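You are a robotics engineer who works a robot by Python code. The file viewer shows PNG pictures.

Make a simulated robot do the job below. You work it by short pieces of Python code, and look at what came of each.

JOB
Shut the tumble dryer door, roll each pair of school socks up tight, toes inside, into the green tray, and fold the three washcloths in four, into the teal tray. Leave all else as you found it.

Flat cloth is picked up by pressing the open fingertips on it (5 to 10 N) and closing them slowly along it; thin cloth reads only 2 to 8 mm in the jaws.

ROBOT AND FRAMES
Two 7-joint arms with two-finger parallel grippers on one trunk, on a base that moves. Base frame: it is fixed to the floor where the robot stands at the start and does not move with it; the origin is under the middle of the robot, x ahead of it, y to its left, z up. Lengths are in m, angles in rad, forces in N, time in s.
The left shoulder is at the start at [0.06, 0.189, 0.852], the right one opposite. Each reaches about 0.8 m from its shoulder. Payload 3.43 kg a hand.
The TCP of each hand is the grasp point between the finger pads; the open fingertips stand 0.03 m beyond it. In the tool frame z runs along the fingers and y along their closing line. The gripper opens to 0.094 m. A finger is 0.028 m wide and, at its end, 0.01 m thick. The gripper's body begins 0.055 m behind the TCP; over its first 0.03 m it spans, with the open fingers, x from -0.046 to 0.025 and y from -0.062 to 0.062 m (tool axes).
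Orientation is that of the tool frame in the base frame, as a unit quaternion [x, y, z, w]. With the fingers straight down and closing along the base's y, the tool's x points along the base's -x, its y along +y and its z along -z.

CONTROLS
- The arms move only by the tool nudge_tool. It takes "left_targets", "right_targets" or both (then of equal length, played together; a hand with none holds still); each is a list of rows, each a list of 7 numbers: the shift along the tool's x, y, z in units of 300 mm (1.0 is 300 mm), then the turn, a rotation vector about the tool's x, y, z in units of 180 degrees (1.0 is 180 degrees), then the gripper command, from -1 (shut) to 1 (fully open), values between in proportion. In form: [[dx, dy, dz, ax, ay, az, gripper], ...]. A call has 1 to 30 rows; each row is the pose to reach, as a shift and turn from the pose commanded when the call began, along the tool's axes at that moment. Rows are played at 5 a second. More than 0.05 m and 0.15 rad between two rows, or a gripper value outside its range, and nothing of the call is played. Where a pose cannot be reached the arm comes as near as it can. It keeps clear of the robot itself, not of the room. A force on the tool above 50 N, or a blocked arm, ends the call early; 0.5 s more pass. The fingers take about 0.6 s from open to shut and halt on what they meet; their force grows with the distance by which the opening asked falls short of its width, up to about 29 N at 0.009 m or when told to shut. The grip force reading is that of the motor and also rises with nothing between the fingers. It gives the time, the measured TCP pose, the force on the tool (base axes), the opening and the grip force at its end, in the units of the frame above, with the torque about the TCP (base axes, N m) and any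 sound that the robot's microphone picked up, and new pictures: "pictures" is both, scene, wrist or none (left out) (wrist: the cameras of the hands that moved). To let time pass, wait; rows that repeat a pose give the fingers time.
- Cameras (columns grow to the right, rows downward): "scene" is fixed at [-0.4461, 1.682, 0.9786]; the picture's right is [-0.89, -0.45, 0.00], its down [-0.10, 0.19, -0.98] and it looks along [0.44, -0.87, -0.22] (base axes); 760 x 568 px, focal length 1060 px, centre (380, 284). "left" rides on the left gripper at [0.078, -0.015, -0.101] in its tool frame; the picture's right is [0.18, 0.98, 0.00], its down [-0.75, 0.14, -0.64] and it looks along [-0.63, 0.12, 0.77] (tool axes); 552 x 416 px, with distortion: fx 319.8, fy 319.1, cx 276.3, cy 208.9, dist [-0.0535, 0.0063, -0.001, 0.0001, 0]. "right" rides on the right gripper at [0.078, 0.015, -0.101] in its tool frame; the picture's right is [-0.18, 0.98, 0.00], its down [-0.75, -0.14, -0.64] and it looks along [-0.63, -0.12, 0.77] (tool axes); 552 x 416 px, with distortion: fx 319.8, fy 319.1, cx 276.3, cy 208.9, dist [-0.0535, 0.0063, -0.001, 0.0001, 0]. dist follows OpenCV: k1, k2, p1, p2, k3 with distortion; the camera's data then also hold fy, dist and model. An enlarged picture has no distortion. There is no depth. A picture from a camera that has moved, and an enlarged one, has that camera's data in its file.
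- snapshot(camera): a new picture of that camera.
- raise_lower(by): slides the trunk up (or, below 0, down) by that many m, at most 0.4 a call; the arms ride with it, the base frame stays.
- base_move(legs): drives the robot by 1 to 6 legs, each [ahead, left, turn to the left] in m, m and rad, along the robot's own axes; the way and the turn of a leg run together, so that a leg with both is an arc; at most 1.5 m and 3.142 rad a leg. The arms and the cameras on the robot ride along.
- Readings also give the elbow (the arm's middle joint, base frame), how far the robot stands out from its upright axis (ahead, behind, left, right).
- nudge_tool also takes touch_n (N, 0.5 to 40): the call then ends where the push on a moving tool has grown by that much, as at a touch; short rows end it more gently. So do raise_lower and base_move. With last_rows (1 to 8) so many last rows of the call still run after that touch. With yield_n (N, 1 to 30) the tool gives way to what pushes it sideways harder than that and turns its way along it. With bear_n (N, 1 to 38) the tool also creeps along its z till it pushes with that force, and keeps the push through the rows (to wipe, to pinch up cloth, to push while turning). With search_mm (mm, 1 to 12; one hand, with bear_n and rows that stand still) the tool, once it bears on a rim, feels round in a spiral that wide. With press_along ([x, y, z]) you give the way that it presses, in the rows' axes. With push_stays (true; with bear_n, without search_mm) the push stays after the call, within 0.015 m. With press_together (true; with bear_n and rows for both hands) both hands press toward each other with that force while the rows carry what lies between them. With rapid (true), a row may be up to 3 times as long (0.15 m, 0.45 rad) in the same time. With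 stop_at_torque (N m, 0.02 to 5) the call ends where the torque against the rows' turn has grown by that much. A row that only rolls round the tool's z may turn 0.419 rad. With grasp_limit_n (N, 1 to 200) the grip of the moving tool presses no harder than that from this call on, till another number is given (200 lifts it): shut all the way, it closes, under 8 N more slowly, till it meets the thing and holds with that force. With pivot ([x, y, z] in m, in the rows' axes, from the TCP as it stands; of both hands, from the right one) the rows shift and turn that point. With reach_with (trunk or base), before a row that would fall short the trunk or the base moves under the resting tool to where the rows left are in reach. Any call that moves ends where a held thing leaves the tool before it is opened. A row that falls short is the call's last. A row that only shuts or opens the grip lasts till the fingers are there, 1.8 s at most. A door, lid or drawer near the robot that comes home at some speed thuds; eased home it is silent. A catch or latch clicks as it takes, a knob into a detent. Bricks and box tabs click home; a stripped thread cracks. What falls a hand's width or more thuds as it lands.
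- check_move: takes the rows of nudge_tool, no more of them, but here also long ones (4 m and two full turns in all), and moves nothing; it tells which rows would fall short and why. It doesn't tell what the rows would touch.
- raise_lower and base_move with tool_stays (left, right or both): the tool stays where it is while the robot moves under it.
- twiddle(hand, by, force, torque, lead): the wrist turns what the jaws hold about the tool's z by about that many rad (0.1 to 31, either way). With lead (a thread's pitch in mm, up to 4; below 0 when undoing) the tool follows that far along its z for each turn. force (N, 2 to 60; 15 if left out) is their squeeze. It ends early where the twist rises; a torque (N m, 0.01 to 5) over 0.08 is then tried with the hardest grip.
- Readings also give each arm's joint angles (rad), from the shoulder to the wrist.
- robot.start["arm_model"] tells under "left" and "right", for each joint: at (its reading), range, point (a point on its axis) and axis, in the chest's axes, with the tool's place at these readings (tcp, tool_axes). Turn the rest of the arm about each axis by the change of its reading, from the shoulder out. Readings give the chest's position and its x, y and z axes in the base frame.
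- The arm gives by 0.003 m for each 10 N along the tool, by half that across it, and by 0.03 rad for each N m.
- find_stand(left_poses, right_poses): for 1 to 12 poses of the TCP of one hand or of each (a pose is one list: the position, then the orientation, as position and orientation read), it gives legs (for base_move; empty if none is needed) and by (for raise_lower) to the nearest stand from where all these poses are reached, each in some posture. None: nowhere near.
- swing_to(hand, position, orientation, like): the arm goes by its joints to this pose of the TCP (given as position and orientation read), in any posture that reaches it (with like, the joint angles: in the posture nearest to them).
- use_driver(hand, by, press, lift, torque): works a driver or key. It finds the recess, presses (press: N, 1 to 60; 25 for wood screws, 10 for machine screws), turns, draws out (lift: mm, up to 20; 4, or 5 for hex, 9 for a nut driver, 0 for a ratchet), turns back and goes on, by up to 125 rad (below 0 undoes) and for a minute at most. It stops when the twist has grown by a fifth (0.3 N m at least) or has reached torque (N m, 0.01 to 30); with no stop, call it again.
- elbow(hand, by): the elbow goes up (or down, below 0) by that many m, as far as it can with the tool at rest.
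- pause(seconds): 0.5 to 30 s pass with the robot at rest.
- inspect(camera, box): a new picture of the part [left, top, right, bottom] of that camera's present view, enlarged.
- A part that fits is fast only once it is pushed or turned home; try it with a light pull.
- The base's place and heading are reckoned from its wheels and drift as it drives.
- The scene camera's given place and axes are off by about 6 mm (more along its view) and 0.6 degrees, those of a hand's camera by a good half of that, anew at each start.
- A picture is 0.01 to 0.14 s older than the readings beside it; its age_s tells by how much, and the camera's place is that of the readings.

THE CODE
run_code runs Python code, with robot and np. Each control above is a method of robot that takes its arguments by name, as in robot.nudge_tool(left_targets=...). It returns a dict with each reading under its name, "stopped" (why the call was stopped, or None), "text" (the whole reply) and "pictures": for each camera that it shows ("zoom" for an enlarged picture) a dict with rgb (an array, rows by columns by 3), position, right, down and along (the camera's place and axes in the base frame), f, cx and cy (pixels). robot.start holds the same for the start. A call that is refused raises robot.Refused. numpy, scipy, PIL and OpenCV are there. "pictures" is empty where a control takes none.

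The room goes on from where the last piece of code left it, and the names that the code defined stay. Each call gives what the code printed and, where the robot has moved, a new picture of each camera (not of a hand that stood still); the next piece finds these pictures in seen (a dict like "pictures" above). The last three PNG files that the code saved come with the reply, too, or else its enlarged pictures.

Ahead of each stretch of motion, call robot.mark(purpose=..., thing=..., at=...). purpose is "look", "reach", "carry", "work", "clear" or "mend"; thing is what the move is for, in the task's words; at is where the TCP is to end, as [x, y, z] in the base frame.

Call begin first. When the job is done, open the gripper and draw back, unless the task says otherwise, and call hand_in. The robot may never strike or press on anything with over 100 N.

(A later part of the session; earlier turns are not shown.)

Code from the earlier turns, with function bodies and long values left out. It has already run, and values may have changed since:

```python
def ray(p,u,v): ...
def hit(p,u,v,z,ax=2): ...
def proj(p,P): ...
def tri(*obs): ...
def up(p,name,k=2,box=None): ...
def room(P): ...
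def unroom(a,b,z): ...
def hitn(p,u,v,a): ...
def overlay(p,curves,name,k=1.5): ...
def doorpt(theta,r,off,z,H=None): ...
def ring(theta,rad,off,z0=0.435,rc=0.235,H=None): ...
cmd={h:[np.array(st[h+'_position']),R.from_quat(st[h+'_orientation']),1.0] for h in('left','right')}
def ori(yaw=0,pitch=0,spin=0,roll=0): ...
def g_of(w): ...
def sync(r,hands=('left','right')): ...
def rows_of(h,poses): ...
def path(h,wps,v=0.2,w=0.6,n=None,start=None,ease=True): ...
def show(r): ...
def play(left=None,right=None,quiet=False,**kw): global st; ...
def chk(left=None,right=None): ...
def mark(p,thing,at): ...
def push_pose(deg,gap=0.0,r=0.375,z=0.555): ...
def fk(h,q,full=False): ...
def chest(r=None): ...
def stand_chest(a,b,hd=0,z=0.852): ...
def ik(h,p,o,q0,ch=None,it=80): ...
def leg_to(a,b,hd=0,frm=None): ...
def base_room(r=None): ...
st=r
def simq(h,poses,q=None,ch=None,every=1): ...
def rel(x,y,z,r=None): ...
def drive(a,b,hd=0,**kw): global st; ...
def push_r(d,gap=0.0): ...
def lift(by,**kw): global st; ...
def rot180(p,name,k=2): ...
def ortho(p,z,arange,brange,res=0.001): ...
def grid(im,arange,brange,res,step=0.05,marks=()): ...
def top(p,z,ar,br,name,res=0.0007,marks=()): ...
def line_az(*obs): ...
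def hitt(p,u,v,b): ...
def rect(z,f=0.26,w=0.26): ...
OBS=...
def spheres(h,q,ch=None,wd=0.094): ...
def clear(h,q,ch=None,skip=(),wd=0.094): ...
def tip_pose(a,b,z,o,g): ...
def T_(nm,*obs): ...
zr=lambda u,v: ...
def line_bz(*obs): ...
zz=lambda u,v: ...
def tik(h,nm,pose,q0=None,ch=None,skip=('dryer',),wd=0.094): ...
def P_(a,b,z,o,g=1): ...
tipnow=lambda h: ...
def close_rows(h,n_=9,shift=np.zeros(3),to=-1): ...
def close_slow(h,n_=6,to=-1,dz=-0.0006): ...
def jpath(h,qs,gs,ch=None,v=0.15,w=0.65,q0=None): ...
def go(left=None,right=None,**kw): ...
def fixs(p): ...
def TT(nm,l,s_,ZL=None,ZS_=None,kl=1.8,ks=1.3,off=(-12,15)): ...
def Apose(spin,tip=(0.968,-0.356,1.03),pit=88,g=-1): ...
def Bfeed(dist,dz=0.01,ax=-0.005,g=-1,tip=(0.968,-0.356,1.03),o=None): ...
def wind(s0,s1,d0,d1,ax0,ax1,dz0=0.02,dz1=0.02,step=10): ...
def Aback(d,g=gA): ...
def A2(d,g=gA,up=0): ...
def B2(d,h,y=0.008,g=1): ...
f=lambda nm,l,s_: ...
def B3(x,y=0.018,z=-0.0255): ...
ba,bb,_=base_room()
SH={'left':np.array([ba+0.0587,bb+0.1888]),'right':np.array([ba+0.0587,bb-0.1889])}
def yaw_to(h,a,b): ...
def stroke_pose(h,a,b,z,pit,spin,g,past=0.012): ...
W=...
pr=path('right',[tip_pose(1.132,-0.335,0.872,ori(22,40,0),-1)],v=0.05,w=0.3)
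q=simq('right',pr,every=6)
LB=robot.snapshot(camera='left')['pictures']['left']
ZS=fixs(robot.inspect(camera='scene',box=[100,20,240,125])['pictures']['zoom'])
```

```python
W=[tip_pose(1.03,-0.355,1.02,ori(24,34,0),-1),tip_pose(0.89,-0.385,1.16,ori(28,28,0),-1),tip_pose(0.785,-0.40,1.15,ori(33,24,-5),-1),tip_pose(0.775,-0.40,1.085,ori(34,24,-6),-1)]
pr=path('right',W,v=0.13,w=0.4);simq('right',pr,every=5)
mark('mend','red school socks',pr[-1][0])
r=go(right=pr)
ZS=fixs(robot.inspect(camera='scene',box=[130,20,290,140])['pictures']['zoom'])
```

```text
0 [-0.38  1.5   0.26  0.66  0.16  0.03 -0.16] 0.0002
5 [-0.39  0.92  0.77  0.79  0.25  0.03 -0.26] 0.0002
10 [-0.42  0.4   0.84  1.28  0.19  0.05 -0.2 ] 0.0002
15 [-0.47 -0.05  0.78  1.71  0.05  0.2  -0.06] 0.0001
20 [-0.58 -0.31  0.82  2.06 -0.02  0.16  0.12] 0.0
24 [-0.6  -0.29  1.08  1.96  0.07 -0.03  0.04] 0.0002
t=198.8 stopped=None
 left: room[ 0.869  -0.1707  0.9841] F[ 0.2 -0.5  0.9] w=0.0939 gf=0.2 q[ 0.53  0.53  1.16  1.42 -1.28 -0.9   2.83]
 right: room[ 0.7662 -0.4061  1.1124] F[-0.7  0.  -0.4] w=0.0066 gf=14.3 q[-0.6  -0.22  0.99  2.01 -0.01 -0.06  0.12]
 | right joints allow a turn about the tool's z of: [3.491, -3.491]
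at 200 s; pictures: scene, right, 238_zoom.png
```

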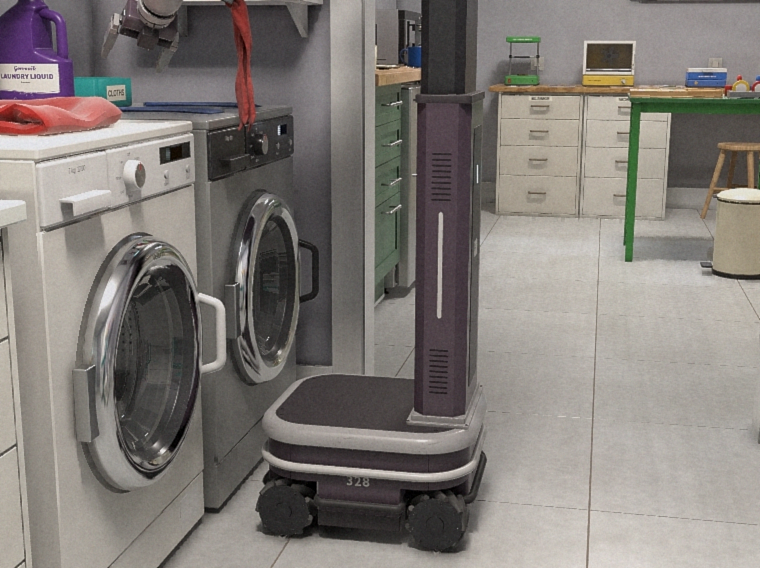

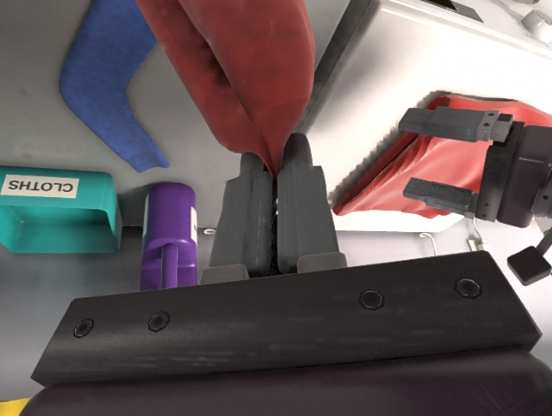

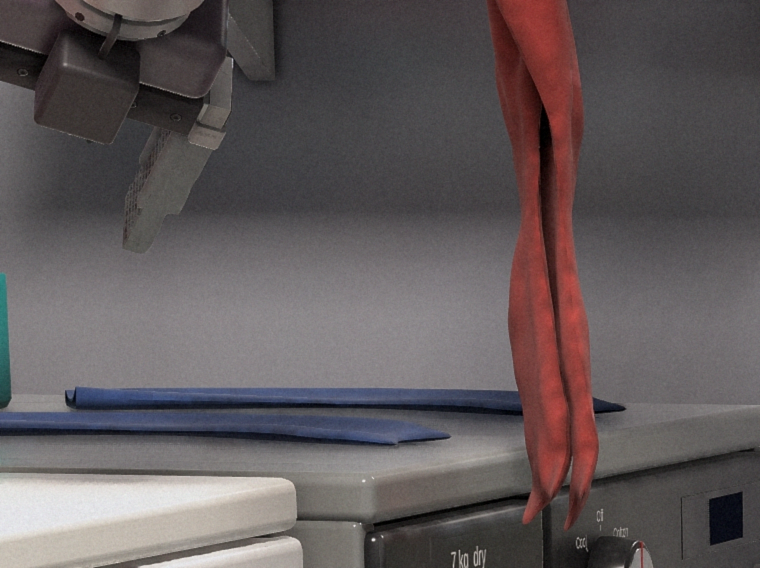

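```python
W=[tip_pose(0.81,-0.40,1.045,ori(31,25,-10),-1),tip_pose(0.92,-0.385,0.975,ori(26,28,-6),-1),tip_pose(1.04,-0.365,0.905,ori(23,33,-2),-1),tip_pose(1.122,-0.35,0.872,ori(21,38,0),-1)]
pr=path('right',W,v=0.09,w=0.4);q=simq('right',pr,every=5);print(clear('right',q,wd=0.04))
mark('mend','red school socks',pr[-1][0])
r=go(right=pr)
LB=robot.snapshot(camera='left')['pictures']['left'];top(LB,0.865,(0.76,1.1),(-0.52,-0.24),'a.png',0.0005)
ZS=fixs(robot.inspect(camera='scene',box=[100,60,220,130])['pictures']['zoom']);up(ZS,'b.png',1)
```

```text
0 [-0.59 -0.18  1.01  1.98  0.01 -0.09  0.12] 0.0002
5 [-0.52  0.02  1.08  1.78 -0.01 -0.18  0.17] 0.0
10 [-0.46  0.32  1.05  1.47 -0.03 -0.18  0.14] 0.0
15 [-0.41  0.7   0.93  1.11 -0.06 -0.13  0.12] 0.0001
20 [-0.38  1.08  0.69  0.83 -0.17 -0.05  0.18] 0.0002
25 [-0.36  1.52  0.12  0.86 -0.28 -0.02  0.28] 0.0002
26 [-0.36  1.72 -0.21  0.97 -0.31 -0.    0.31] 0.0009
{'bottle': (0.024, 'fing'), 'dryer': (0.028, 'fing')}
t=207.8 stopped=None
 left: room[ 0.8688 -0.1705  0.9845] F[ 0.2 -0.6  1.1] w=0.0939 gf=0.0 q[ 0.53  0.53  1.16  1.42 -1.28 -0.9   2.83]
 right: room[ 1.105  -0.3571  0.8954] F[-1.1 -0.2 -0.7] w=0.0066 gf=14.5 q[-0.36  1.58  0.08  0.81 -0.09  0.01  0.09]
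 | right joints allow a turn about the tool's z of: [5.76, -5.76]
at 208 s; pictures: scene, right, a.png, b.png
```

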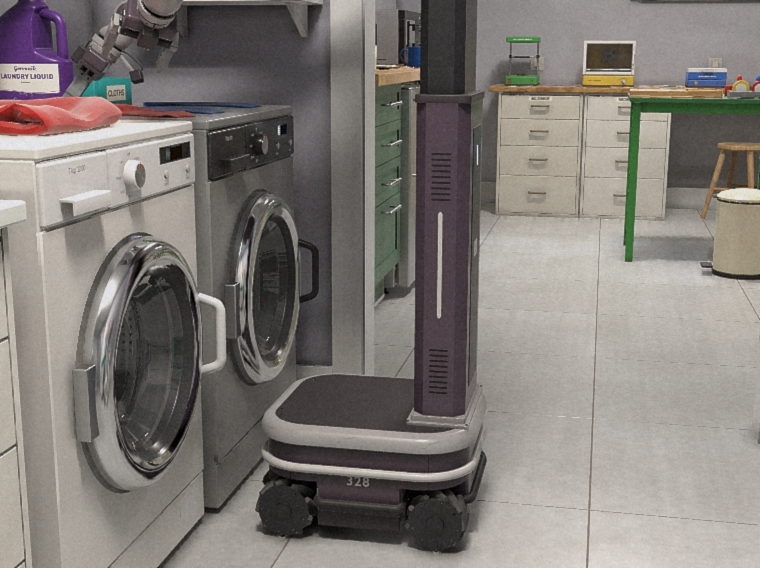

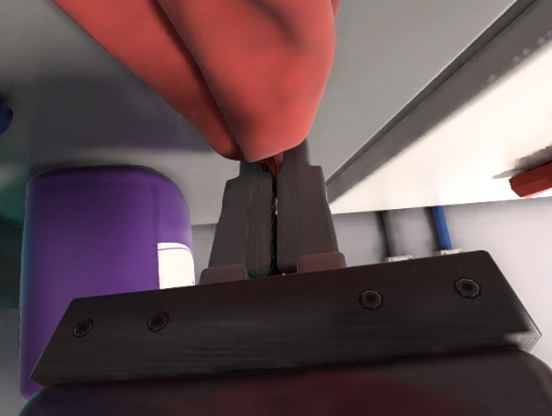

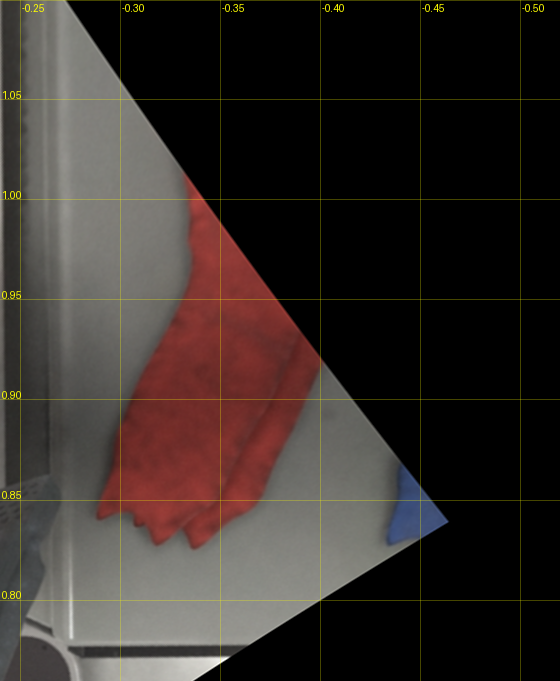

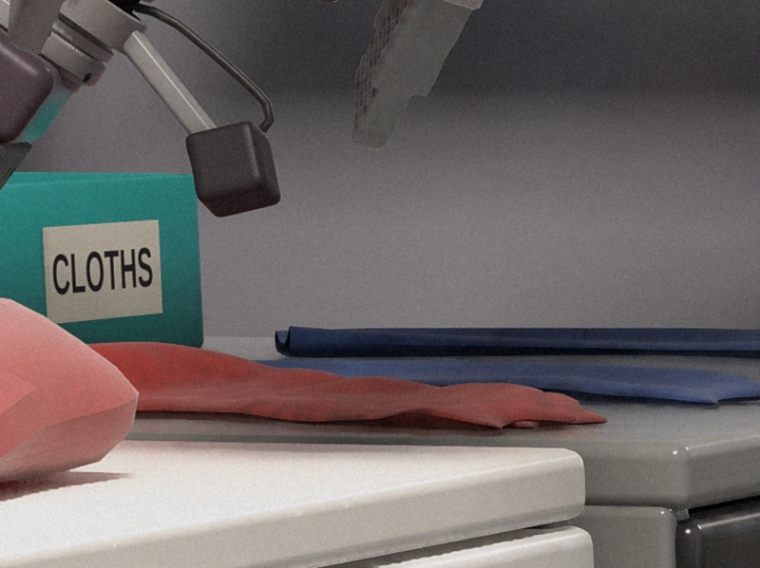

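```python
p0,o0,_=cmd['right'];G=g_of(0.064)
pr=[(p0,o0,g_of(0.04))]
st0=(p0,o0,g_of(0.04))
q_mid=tik('right','mid',tip_pose(1.0,-0.352,0.97,ori(25,20,10),G),[-0.44,1.0,0.3,1.2,0,0.2,-0.2])
q_end=tik('right','end',tip_pose(0.868,-0.347,0.915,ori(33,0,32),G),[-0.58,1.0,0.4,1.3,0,0.45,-0.55])
cmd['right'][2]=g_of(0.04)
pr+=jpath('right',[q_mid,q_end],[G,G],v=0.13,w=0.5)
cmd['right'][2]=-1
pl=path('left',[P_(0.86,-0.14,1.07,ori(-58,62,155))],v=0.08,w=0.3)
simq('right',pr,every=4);simq('left',pl,every=4)
mark('reach','toes of the red school socks',pr[-1][0])
r=go(left=pl,right=pr,grasp_limit_n=200)
RB=robot.snapshot(camera='right')['pictures']['right'];LB=robot.snapshot(camera='left')['pictures']['left']
def pads(h,w=None):
    p,o,g=cmd[h];w=w or st[h+'_width'];return [room(p+o.apply([x,y,0.03]))[:2] for y in(-w/2,w/2) for x in(-0.014,0.014)]
top(RB,0.862,(0.79,0.97),(-0.44,-0.27),'a.png',0.0003,pads('right'))
```

```text
mid [-0.44  0.94  0.35  1.3  -0.    0.2  -0.17] 0.0 {}
end [-0.58  0.95  0.43  1.36  0.    0.4  -0.56] 0.0 {}
0 [-0.36  1.58  0.11  0.77  0.14  0.02 -0.14] 0.0002
4 [-0.39  1.23  0.14  1.15 -0.05  0.08  0.01] 0.0002
8 [-0.44  1.01  0.2   1.41 -0.    0.19 -0.18] 0.0
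12 [-0.52  1.03  0.23  1.48  0.    0.3  -0.4 ] 0.0
15 [-0.58  1.05  0.24  1.49  0.    0.37 -0.56] 0.0
0 [ 0.55  0.53  1.14  1.42 -1.34 -0.91  2.84] 0.0
4 [ 0.66  0.5   1.03  1.45 -1.67 -1.03  2.93] 0.0
7 [ 0.7   0.5   0.96  1.44 -1.84 -1.13  2.97] 0.0
t=211.5 stopped=None
 left: room[ 0.8597 -0.1399  1.0699] F[ 0.5 -0.6  0.8] w=0.0939 gf=0.0 q[ 0.7   0.5   0.94  1.46 -1.83 -1.13  2.96]
 right: room[ 0.8684 -0.3469  0.945 ] F[ 0.  -0.1  0.5] w=0.0642 gf=0.1 q[-0.58  1.03  0.27  1.47  0.01  0.38 -0.56]
 | left joints allow a turn about the tool's z of: [6.283, 0.0] | right joints allow a turn about the tool's z of: [3.491, -2.443]
at 212 s; pictures: scene, right, left, a.png
```

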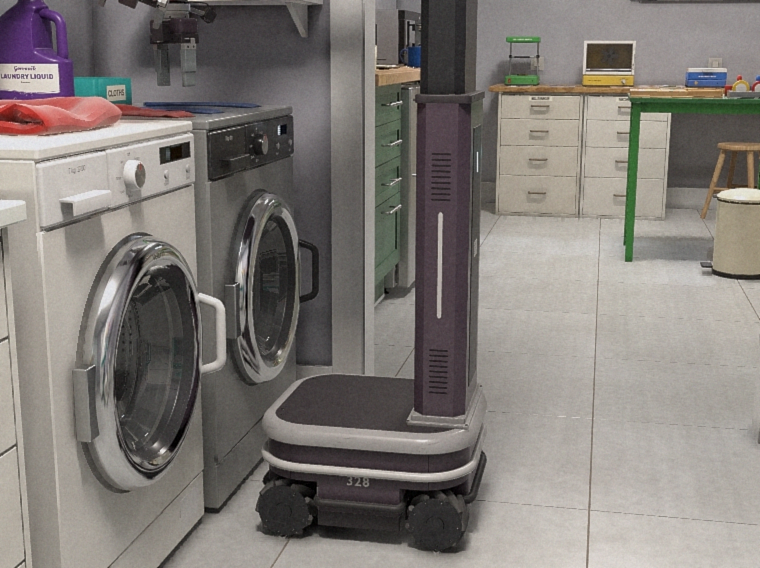

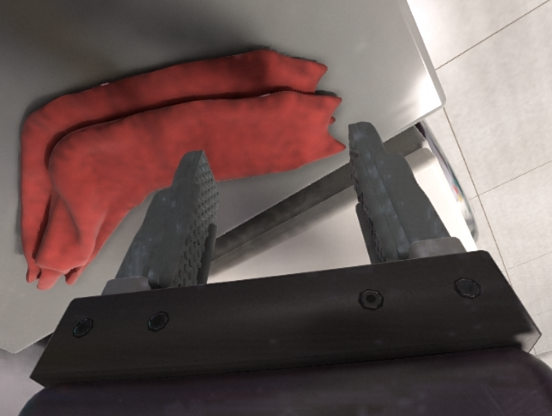

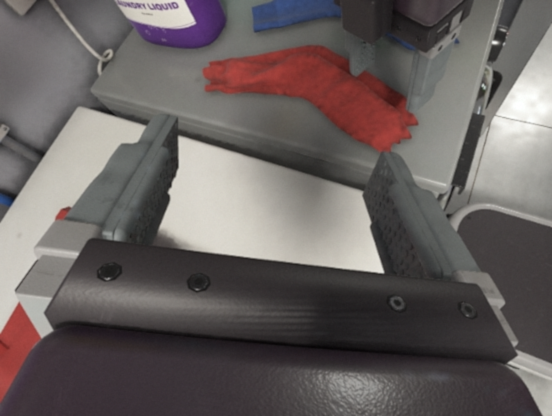

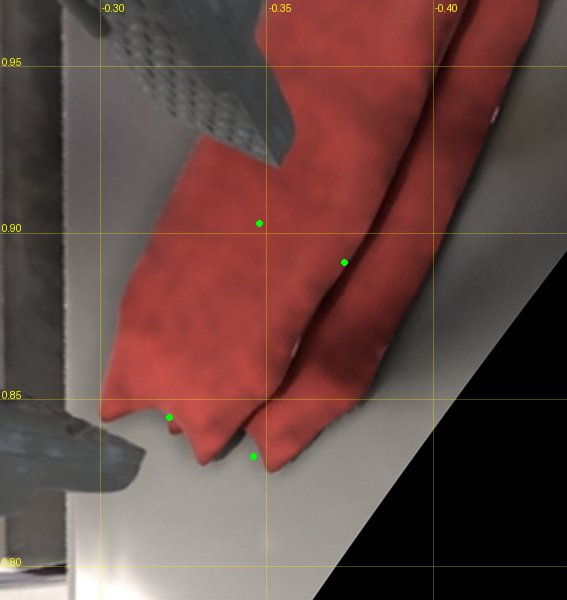

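```python
oP=ori(-25,5,90);G=g_of(0.066);a0,b0=0.8645,-0.3455
pr=path('right',[tip_pose(a0,b0,0.88,oP,G)],v=0.07,ease=False)+[tip_pose(a0,b0,z,oP,G) for z in np.arange(0.875,0.85,-0.005)]
mark('reach','toes of the red school socks',tip_pose(a0,b0,0.86,oP,G)[0])
r=go(right=pr,touch_n=4);print(tipnow('right'))
ZS=fixs(robot.inspect(camera='scene',box=[130,70,220,130])['pictures']['zoom'])
mark('work','toes of the red school socks',cmd['right'][0])
r=play(right=close_slow('right',5,dz=0),bear_n=6);print(tipnow('right'))
ZS=fixs(robot.inspect(camera='scene',box=[130,70,220,130])['pictures']['zoom'])
```

```text
t=214.8 stopped=stopped in row 9 (right hand): the force on the tool changed by as much as was asked; the commanded pose now lies on the row's line, as far along as the tool got
 left: room[ 0.8599 -0.1398  1.0697] F[ 0.3 -0.8  1. ] w=0.0939 gf=0.1 q[ 0.7   0.5   0.94  1.46 -1.83 -1.13  2.96]
 right: room[ 0.8624 -0.344   0.8863] F[-0.7  0.   1.2] w=0.0642 gf=0.0 q[-0.62  1.16  0.33  1.37 -0.28  0.26 -0.24]
 | right joints allow a turn about the tool's z of: [3.316, -2.793] | stopped in row 9 (right hand): the force on the tool changed by as much as was asked; the commanded pose now lies on the row's line, as far along as the tool got
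[ 0.8646 -0.3451  0.8564]
t=222.1 stopped=None
 left: room[ 0.8595 -0.1399  1.07  ] F[ 0.4 -0.6  0.9] w=0.0939 gf=0.0 q[ 0.7   0.5   0.94  1.46 -1.83 -1.13  2.96]
 right: room[ 0.863  -0.3438  0.8852] F[ 0.7 -0.2  6.1] w=0.0072 gf=13.7 q[-0.63  1.16  0.34  1.35 -0.32  0.26 -0.2 ]
 | right joints allow a turn about the tool's z of: [3.316, -2.793]
[ 0.8654 -0.345   0.8553]
at 222 s; pictures: scene, right, 252_zoom.png, 254_zoom.png
```

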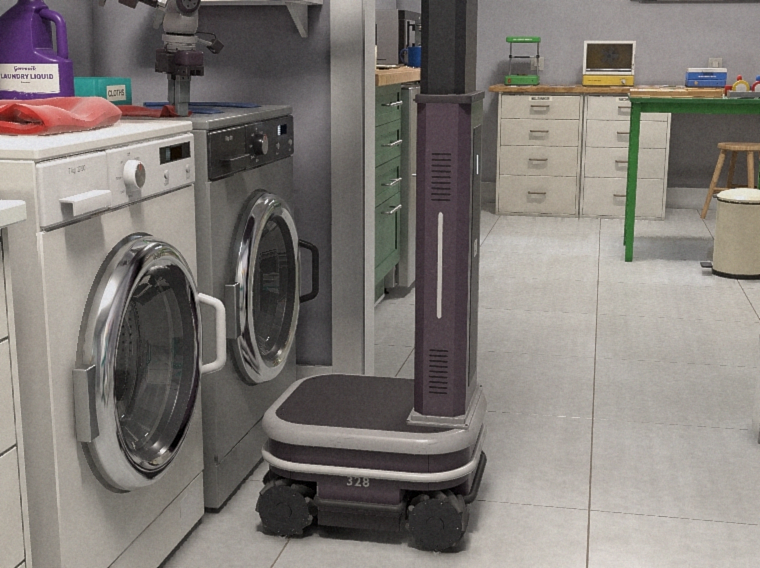

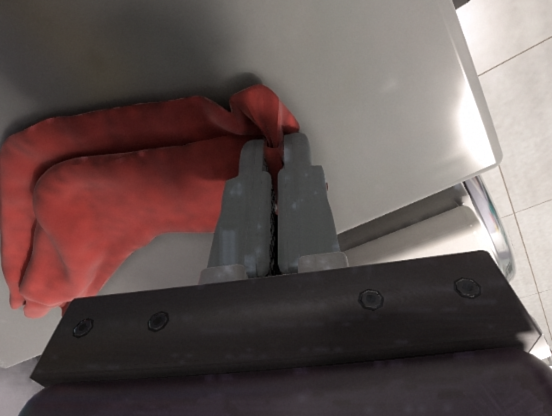

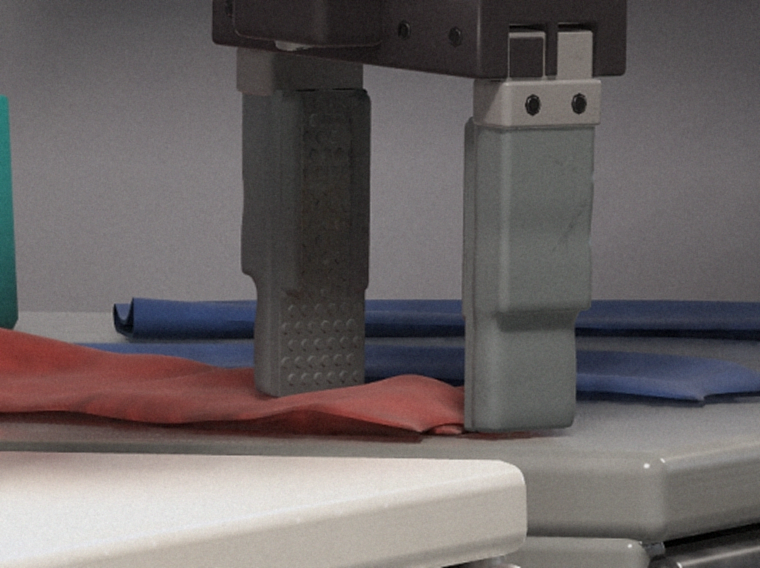

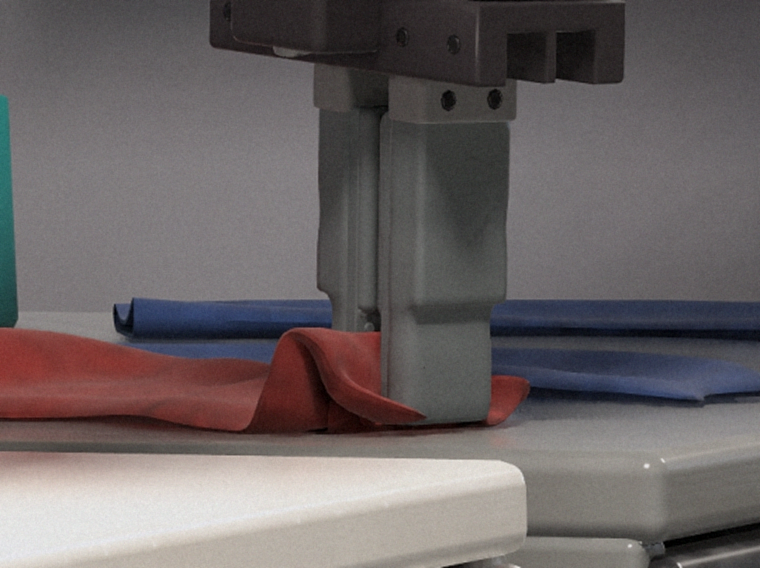

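```python
W=[tip_pose(0.90,-0.35,0.96,ori(30,3,38),-1),tip_pose(0.92,-0.36,1.08,ori(29,6,46),-1),tip_pose(0.875,-0.365,1.145,ori(31,8,54),-1),tip_pose(0.825,-0.37,1.14,ori(34,8,56),-1)]
pr=path('right',W,v=0.11,w=0.4);simq('right',pr,every=6)
pl=[tuple(cmd['left'])]
mark('work','red school socks',pr[-1][0])
r=go(right=pr)
LB=robot.snapshot(camera='left')['pictures']['left'];up(LB,'a.png',1.6)
ZS=fixs(robot.inspect(camera='scene',box=[110,0,290,135])['pictures']['zoom']);up(ZS,'b.png',1)
```

```text
0 [-0.61  1.14  0.31  1.38 -0.26  0.27 -0.27] 0.0001
6 [-0.53  0.93  0.23  1.5   0.    0.43 -0.67] 0.0
12 [-0.5   0.6   0.14  1.66  0.01  0.62 -0.88] 0.0
18 [-0.59  0.32  0.21  1.98  0.    0.5  -0.99] 0.0
t=226.4 stopped=None
 left: room[ 0.8597 -0.1398  1.0699] F[ 0.6 -1.   1. ] w=0.0939 gf=0.0 q[ 0.7   0.5   0.94  1.46 -1.83 -1.13  2.96]
 right: room[ 0.8226 -0.3732  1.1671] F[-0.4 -0.5  0.1] w=0.0069 gf=13.4 q[-0.58  0.3   0.25  1.96  0.02  0.5  -1.  ]
 | right joints allow a turn about the tool's z of: [4.014, -1.92]
at 229 s; pictures: scene, right, a.png, b.png
```

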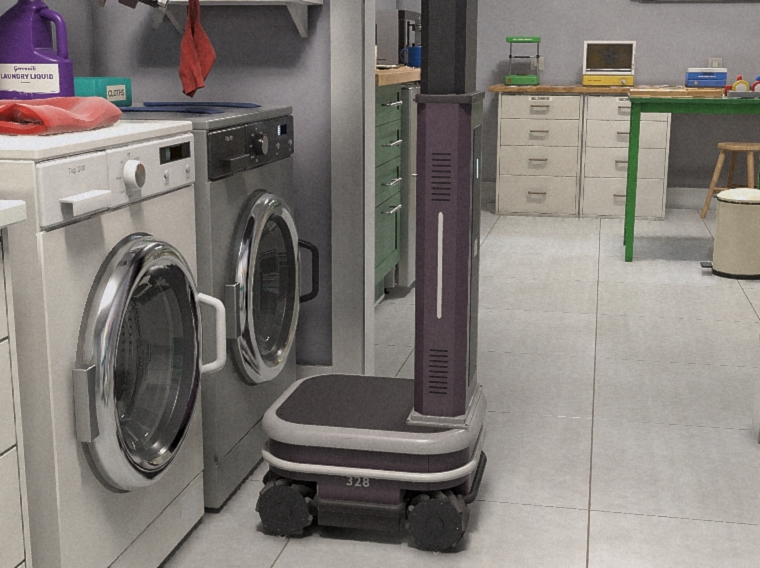

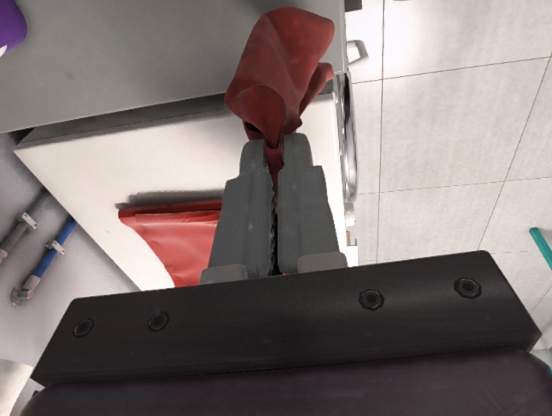

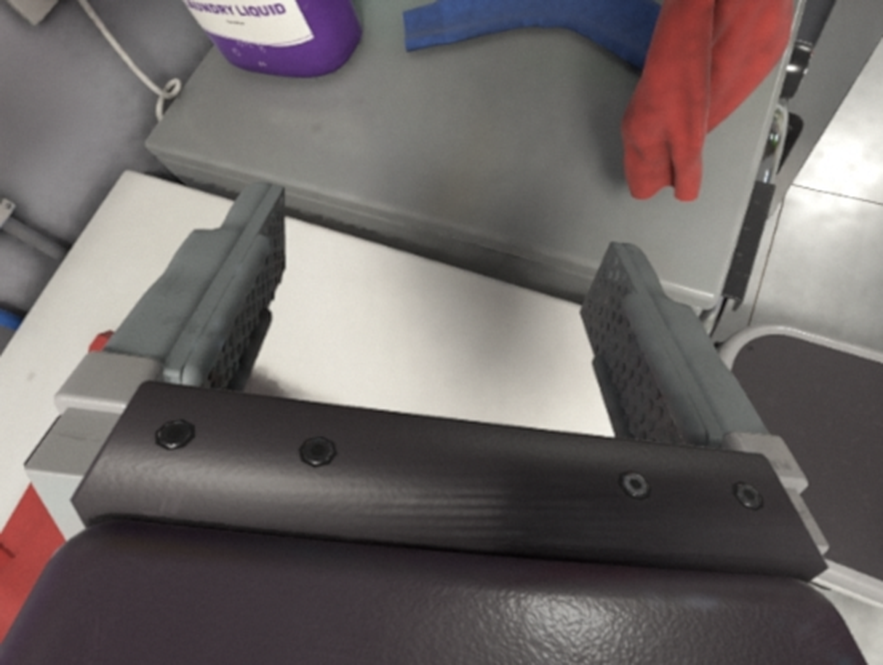

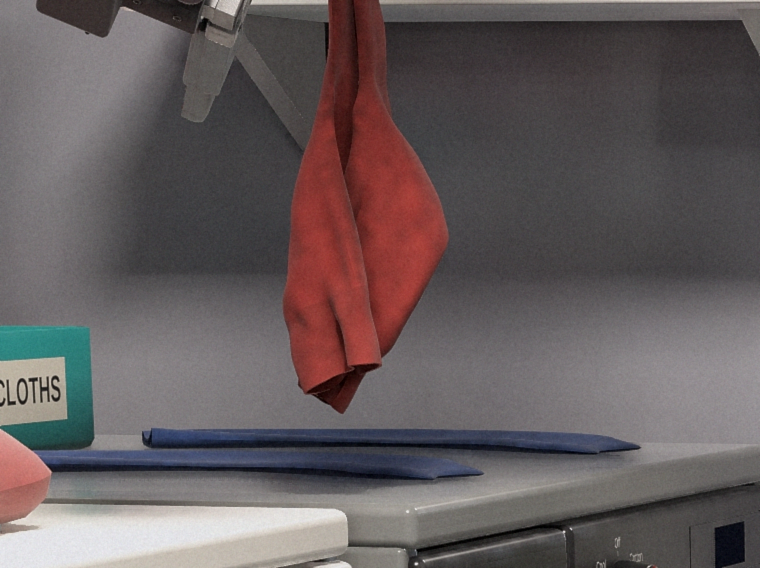

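```python
S=robot.snapshot(camera='scene')['pictures']['scene'];Lp=robot.snapshot(camera='left')['pictures']['left'];Rp=robot.snapshot(camera='right')['pictures']['right']
up(S,'s.png',1.5);up(Lp,'l.png',2);up(Rp,'r.png',2)
show(st);print(OBS);print(SH)
```

```text
t=226.4 stopped=None
 left: room[ 0.8597 -0.1398  1.0699] F[ 0.6 -1.   1. ] w=0.0939 gf=0.0 q[ 0.7   0.5   0.94  1.46 -1.83 -1.13  2.96]
 right: room[ 0.8226 -0.3732  1.1671] F[-0.4 -0.5  0.1] w=0.0069 gf=13.4 q[-0.58  0.3   0.25  1.96  0.02  0.5  -1.  ]
 | right joints allow a turn about the tool's z of: [4.014, -1.92]
{'shelf': ((0.715, 1.165), (-1.0, -0.755), (1.1, 1.175)), 'wall': ((0.57, 1.5), (-1.1, -0.94), (0, 2.2)), 'rail': ((1.125, 1.19), (-0.71, 0.2), (1.145, 1.295)), 'upshelf': ((1.2, 1.46), (-0.9, 0.4), (1.435, 1.6)), 'bottle': ((1.155, 1.34), (-0.48, -0.385), (0.85, 1.14)), 'teal': ((1.138, 1.35), (-0.725, -0.53), (0.85, 0.925)), 'dryer': ((0.775, 1.4), (-0.885, -0.275), (0, 0.85)), 'washer': ((0.79, 1.4), (-0.245, 0.37), (0, 0.85)), 'towel': ((0.88, 1.28), (-0.08, 0.32), (0.85, 0.9))}
{'left': array([ 0.5059, -0.206 ]), 'right': array([ 0.5059, -0.5837])}
at 230 s; pictures: s.png, l.png, r.png
```

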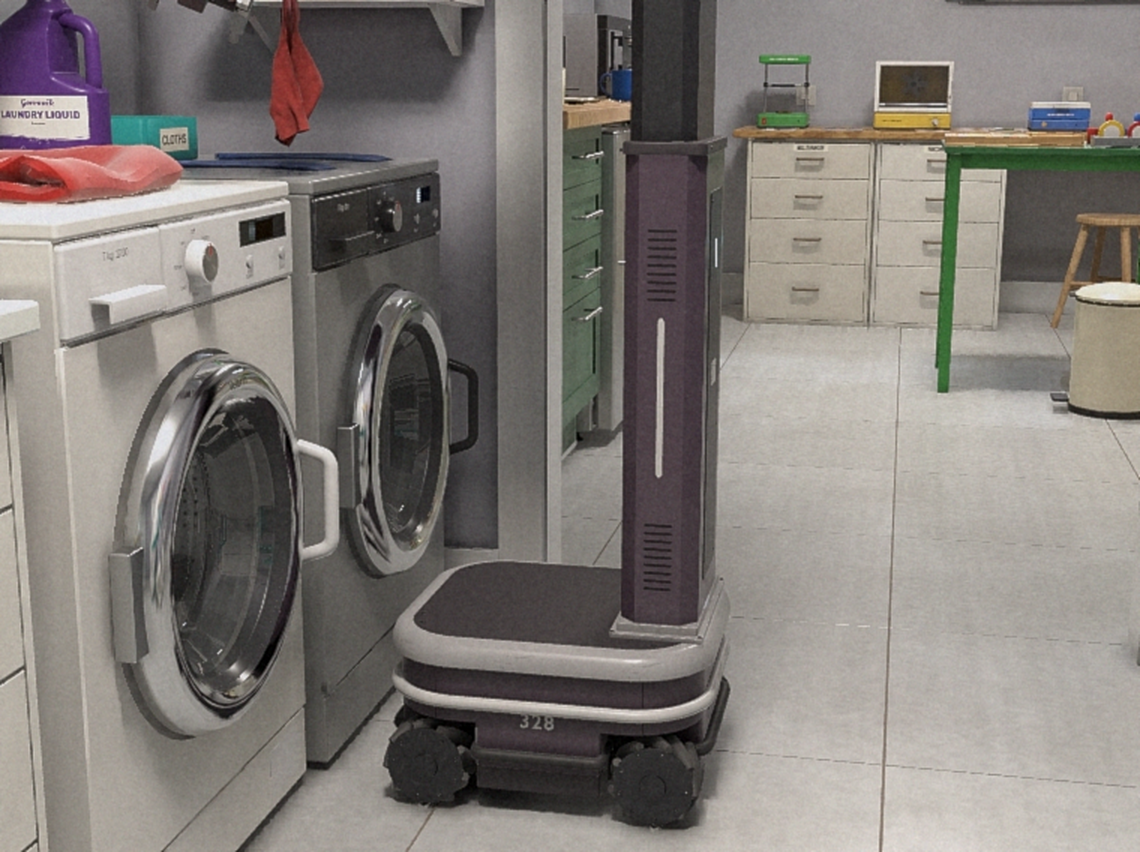

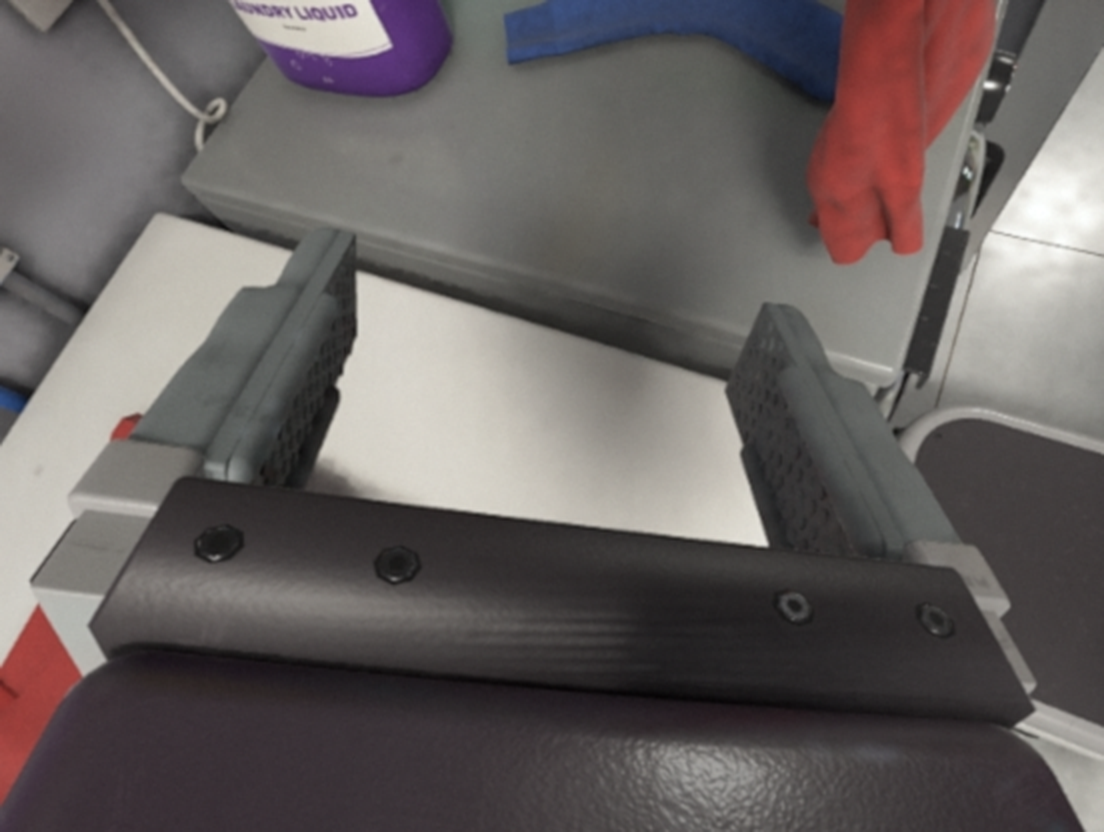

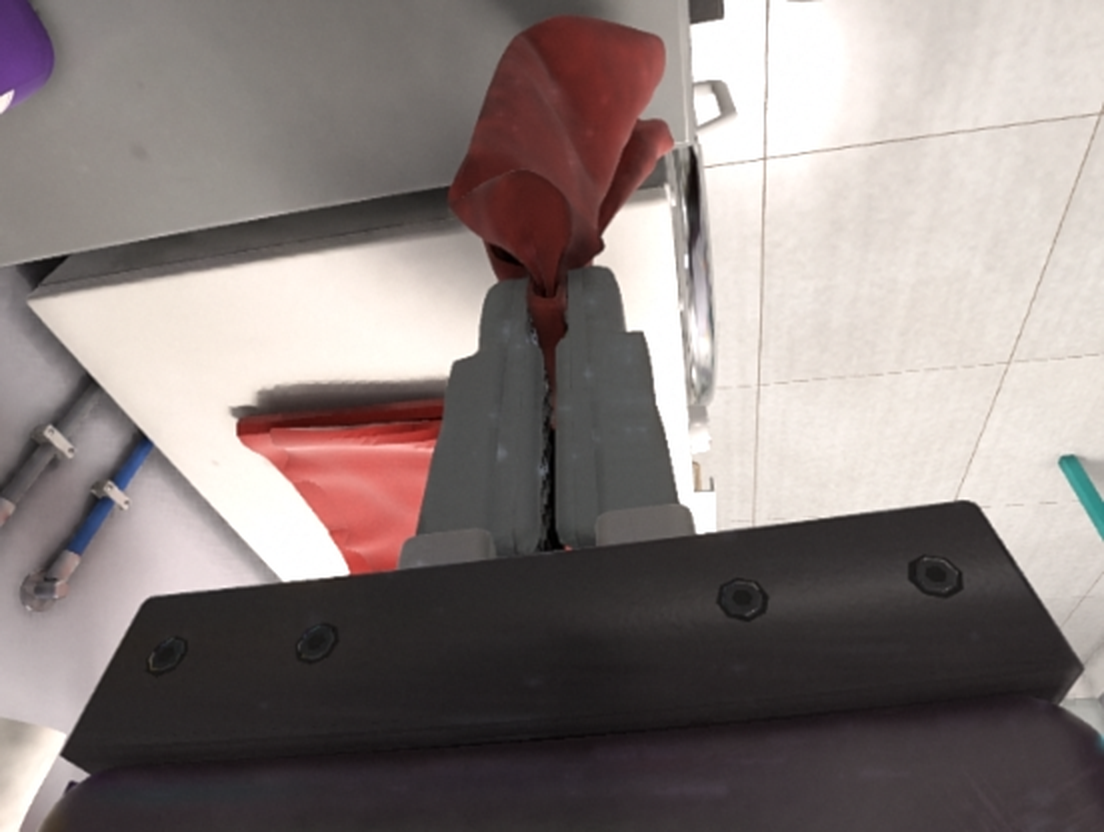

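```python
z1=robot.inspect(camera='scene',box=[130,0,290,120])['pictures']['zoom'];up(z1,'z1.png',1.3)
z2=robot.inspect(camera='left',box=[340,0,552,160])['pictures']['zoom'];up(z2,'z2.png',1.5)
z3=robot.inspect(camera='right',box=[170,0,400,175])['pictures']['zoom'];up(z3,'z3.png',1.5)
```

```text
at 230 s; pictures: z1.png, z2.png, z3.png
```

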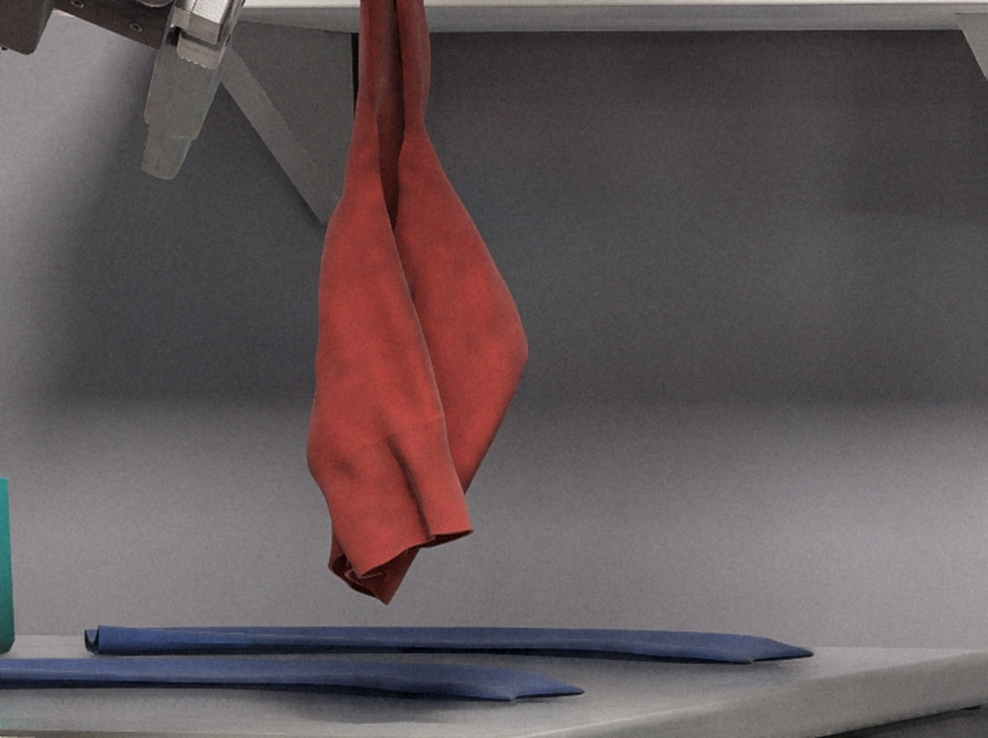

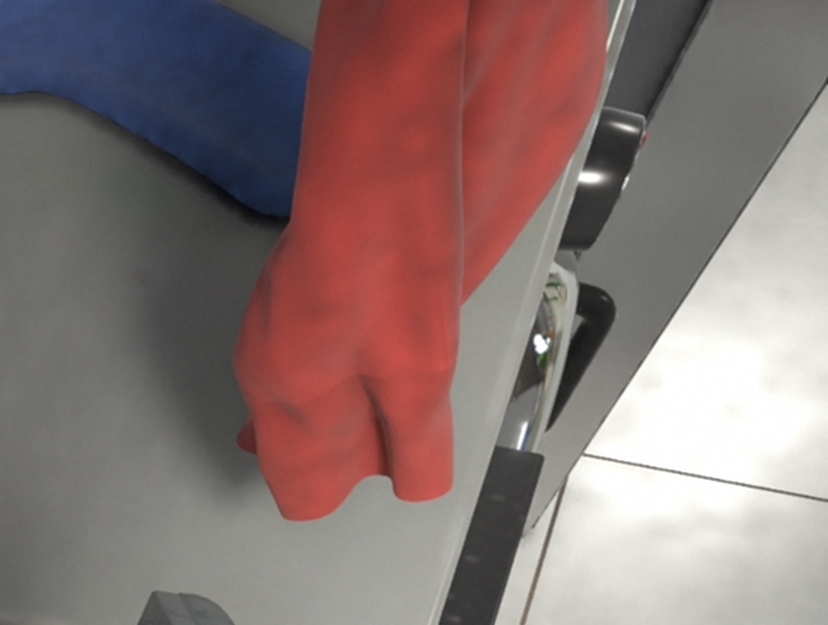

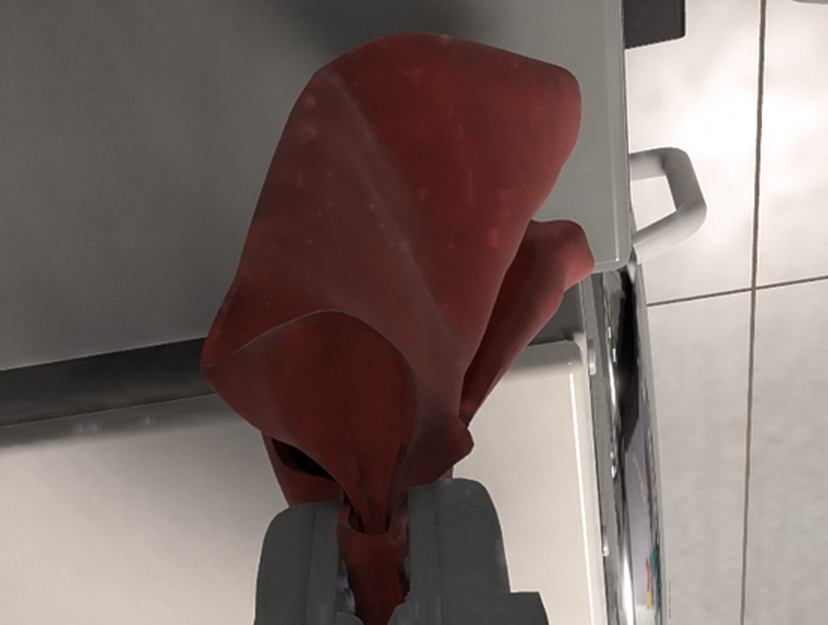

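```python
zs=fixs(z1)
T_('heel near',(zs,527/1.3,350/1.3),(z3,575/1.5,85/1.5))
T_('cuff1 near corner',(zs,470/1.3,530/1.3),(z2,440/1.5,495/1.5),(z3,588/1.5,255/1.5))
T_('cuff1 far corner',(zs,360/1.3,575/1.3),(z2,295/1.5,517/1.5))
T_('cuff2 far corner',(zs,330/1.3,565/1.3),(z2,238/1.5,440/1.5))
T_('bulge far',(zs,308/1.3,455/1.3),(z2,235/1.5,365/1.5))
T_('far up',(zs,328/1.3,225/1.3),(z3,203/1.5,360/1.5))
print(tipnow('right'))
```

```text
heel near [ 0.7911 -0.3809  0.9762] [0.0017 0.0017]
cuff1 near corner [ 0.7893 -0.3145  0.9154] [0.0041 0.0038 0.0032]
cuff1 far corner [ 0.82   -0.3017  0.9045] [0.0002 0.0002]
cuff2 far corner [ 0.8392 -0.3203  0.9067] [0.0012 0.0012]
bulge far [ 0.843  -0.3139  0.9423] [0.0014 0.0014]
far up [ 0.8651 -0.3602  1.024 ] [0.0159 0.0159]
[ 0.8258 -0.3708  1.1374]
at 230 s; pictures: none, as the robot has not moved
```

```python
gR=cmd['right'][2]
wps=[tip_pose(0.848,-0.368,1.102,ori(32,6,96),gR),tip_pose(0.90,-0.362,1.048,ori(30,4,96),gR),tip_pose(0.98,-0.348,0.968,ori(27,4,93),gR),tip_pose(1.06,-0.33,0.892,ori(26,8,90),gR)]
pr=path('right',wps,v=0.12,w=0.6)
print(len(pr));q=simq('right',pr,every=4);print(clear('right',q,None,('dryer',),0.01))
tik('right','lay',tip_pose(1.035,-0.343,0.875,ori(26,50,90),gR),q,wd=0.02)
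chk(right=pr)
```

```text
21
0 [-0.59  0.3   0.25  1.95  0.01  0.51 -1.06] 0.0
4 [-0.57  0.37  0.25  1.9   0.01  0.5  -1.41] 0.0
8 [-0.53  0.58  0.25  1.72  0.    0.5  -1.68] 0.0
12 [-0.47  0.96  0.18  1.33  0.    0.59 -1.66] 0.0
16 [-0.44  1.33  0.06  0.93  0.01  0.72 -1.62] 0.0001
20 [-0.43  1.84 -0.21  0.41  0.01  0.96 -1.6 ] 0.0055
{}
lay [-0.41  1.38  0.26  1.31 -0.05 -0.68 -1.56] 0.0001 {}
right hand would fall short: row 21 (row 21: joint 6 at its end (1 is at the shoulder); short by 0.009 m and 0.0 rad; the last pose is in reach with the trunk moved by -0.05 m; with reach_with the robot looks for a place from which the rows are in reach)
at 230 s; pictures: scene
```

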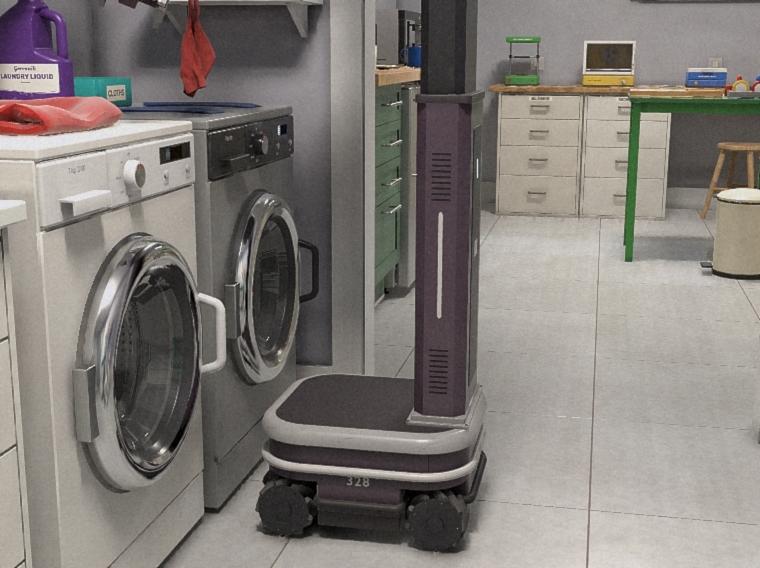

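```python
wps=[tip_pose(0.848,-0.368,1.102,ori(32,6,96),gR),tip_pose(0.90,-0.362,1.048,ori(30,6,96),gR),tip_pose(0.98,-0.348,0.968,ori(27,12,93),gR),tip_pose(1.062,-0.33,0.895,ori(26,24,90),gR)]
pr=path('right',wps,v=0.12,w=0.6)
mark('work','red socks',pr[-1][0])
r=go(right=pr)
Lp=robot.snapshot(camera='left')['pictures']['left'];up(Lp,'l.png',2)
z1=robot.inspect(camera='scene',box=[40,40,280,150])['pictures']['zoom'];up(z1,'z1.png',1.4)
```

```text
t=234.3 stopped=None
 left: room[ 0.8599 -0.1399  1.0699] F[ 0.3 -0.7  0.9] w=0.0939 gf=0.1 q[ 0.7   0.5   0.94  1.46 -1.83 -1.13  2.96]
 right: room[ 1.0508 -0.3362  0.918 ] F[-1.  -0.1 -0.5] w=0.0069 gf=12.5 q[-0.42  1.38  0.16  0.92  0.07  0.26 -1.67]
 | right joints allow a turn about the tool's z of: [4.712, -1.222]
at 234 s; pictures: scene, right, l.png, z1.png
```

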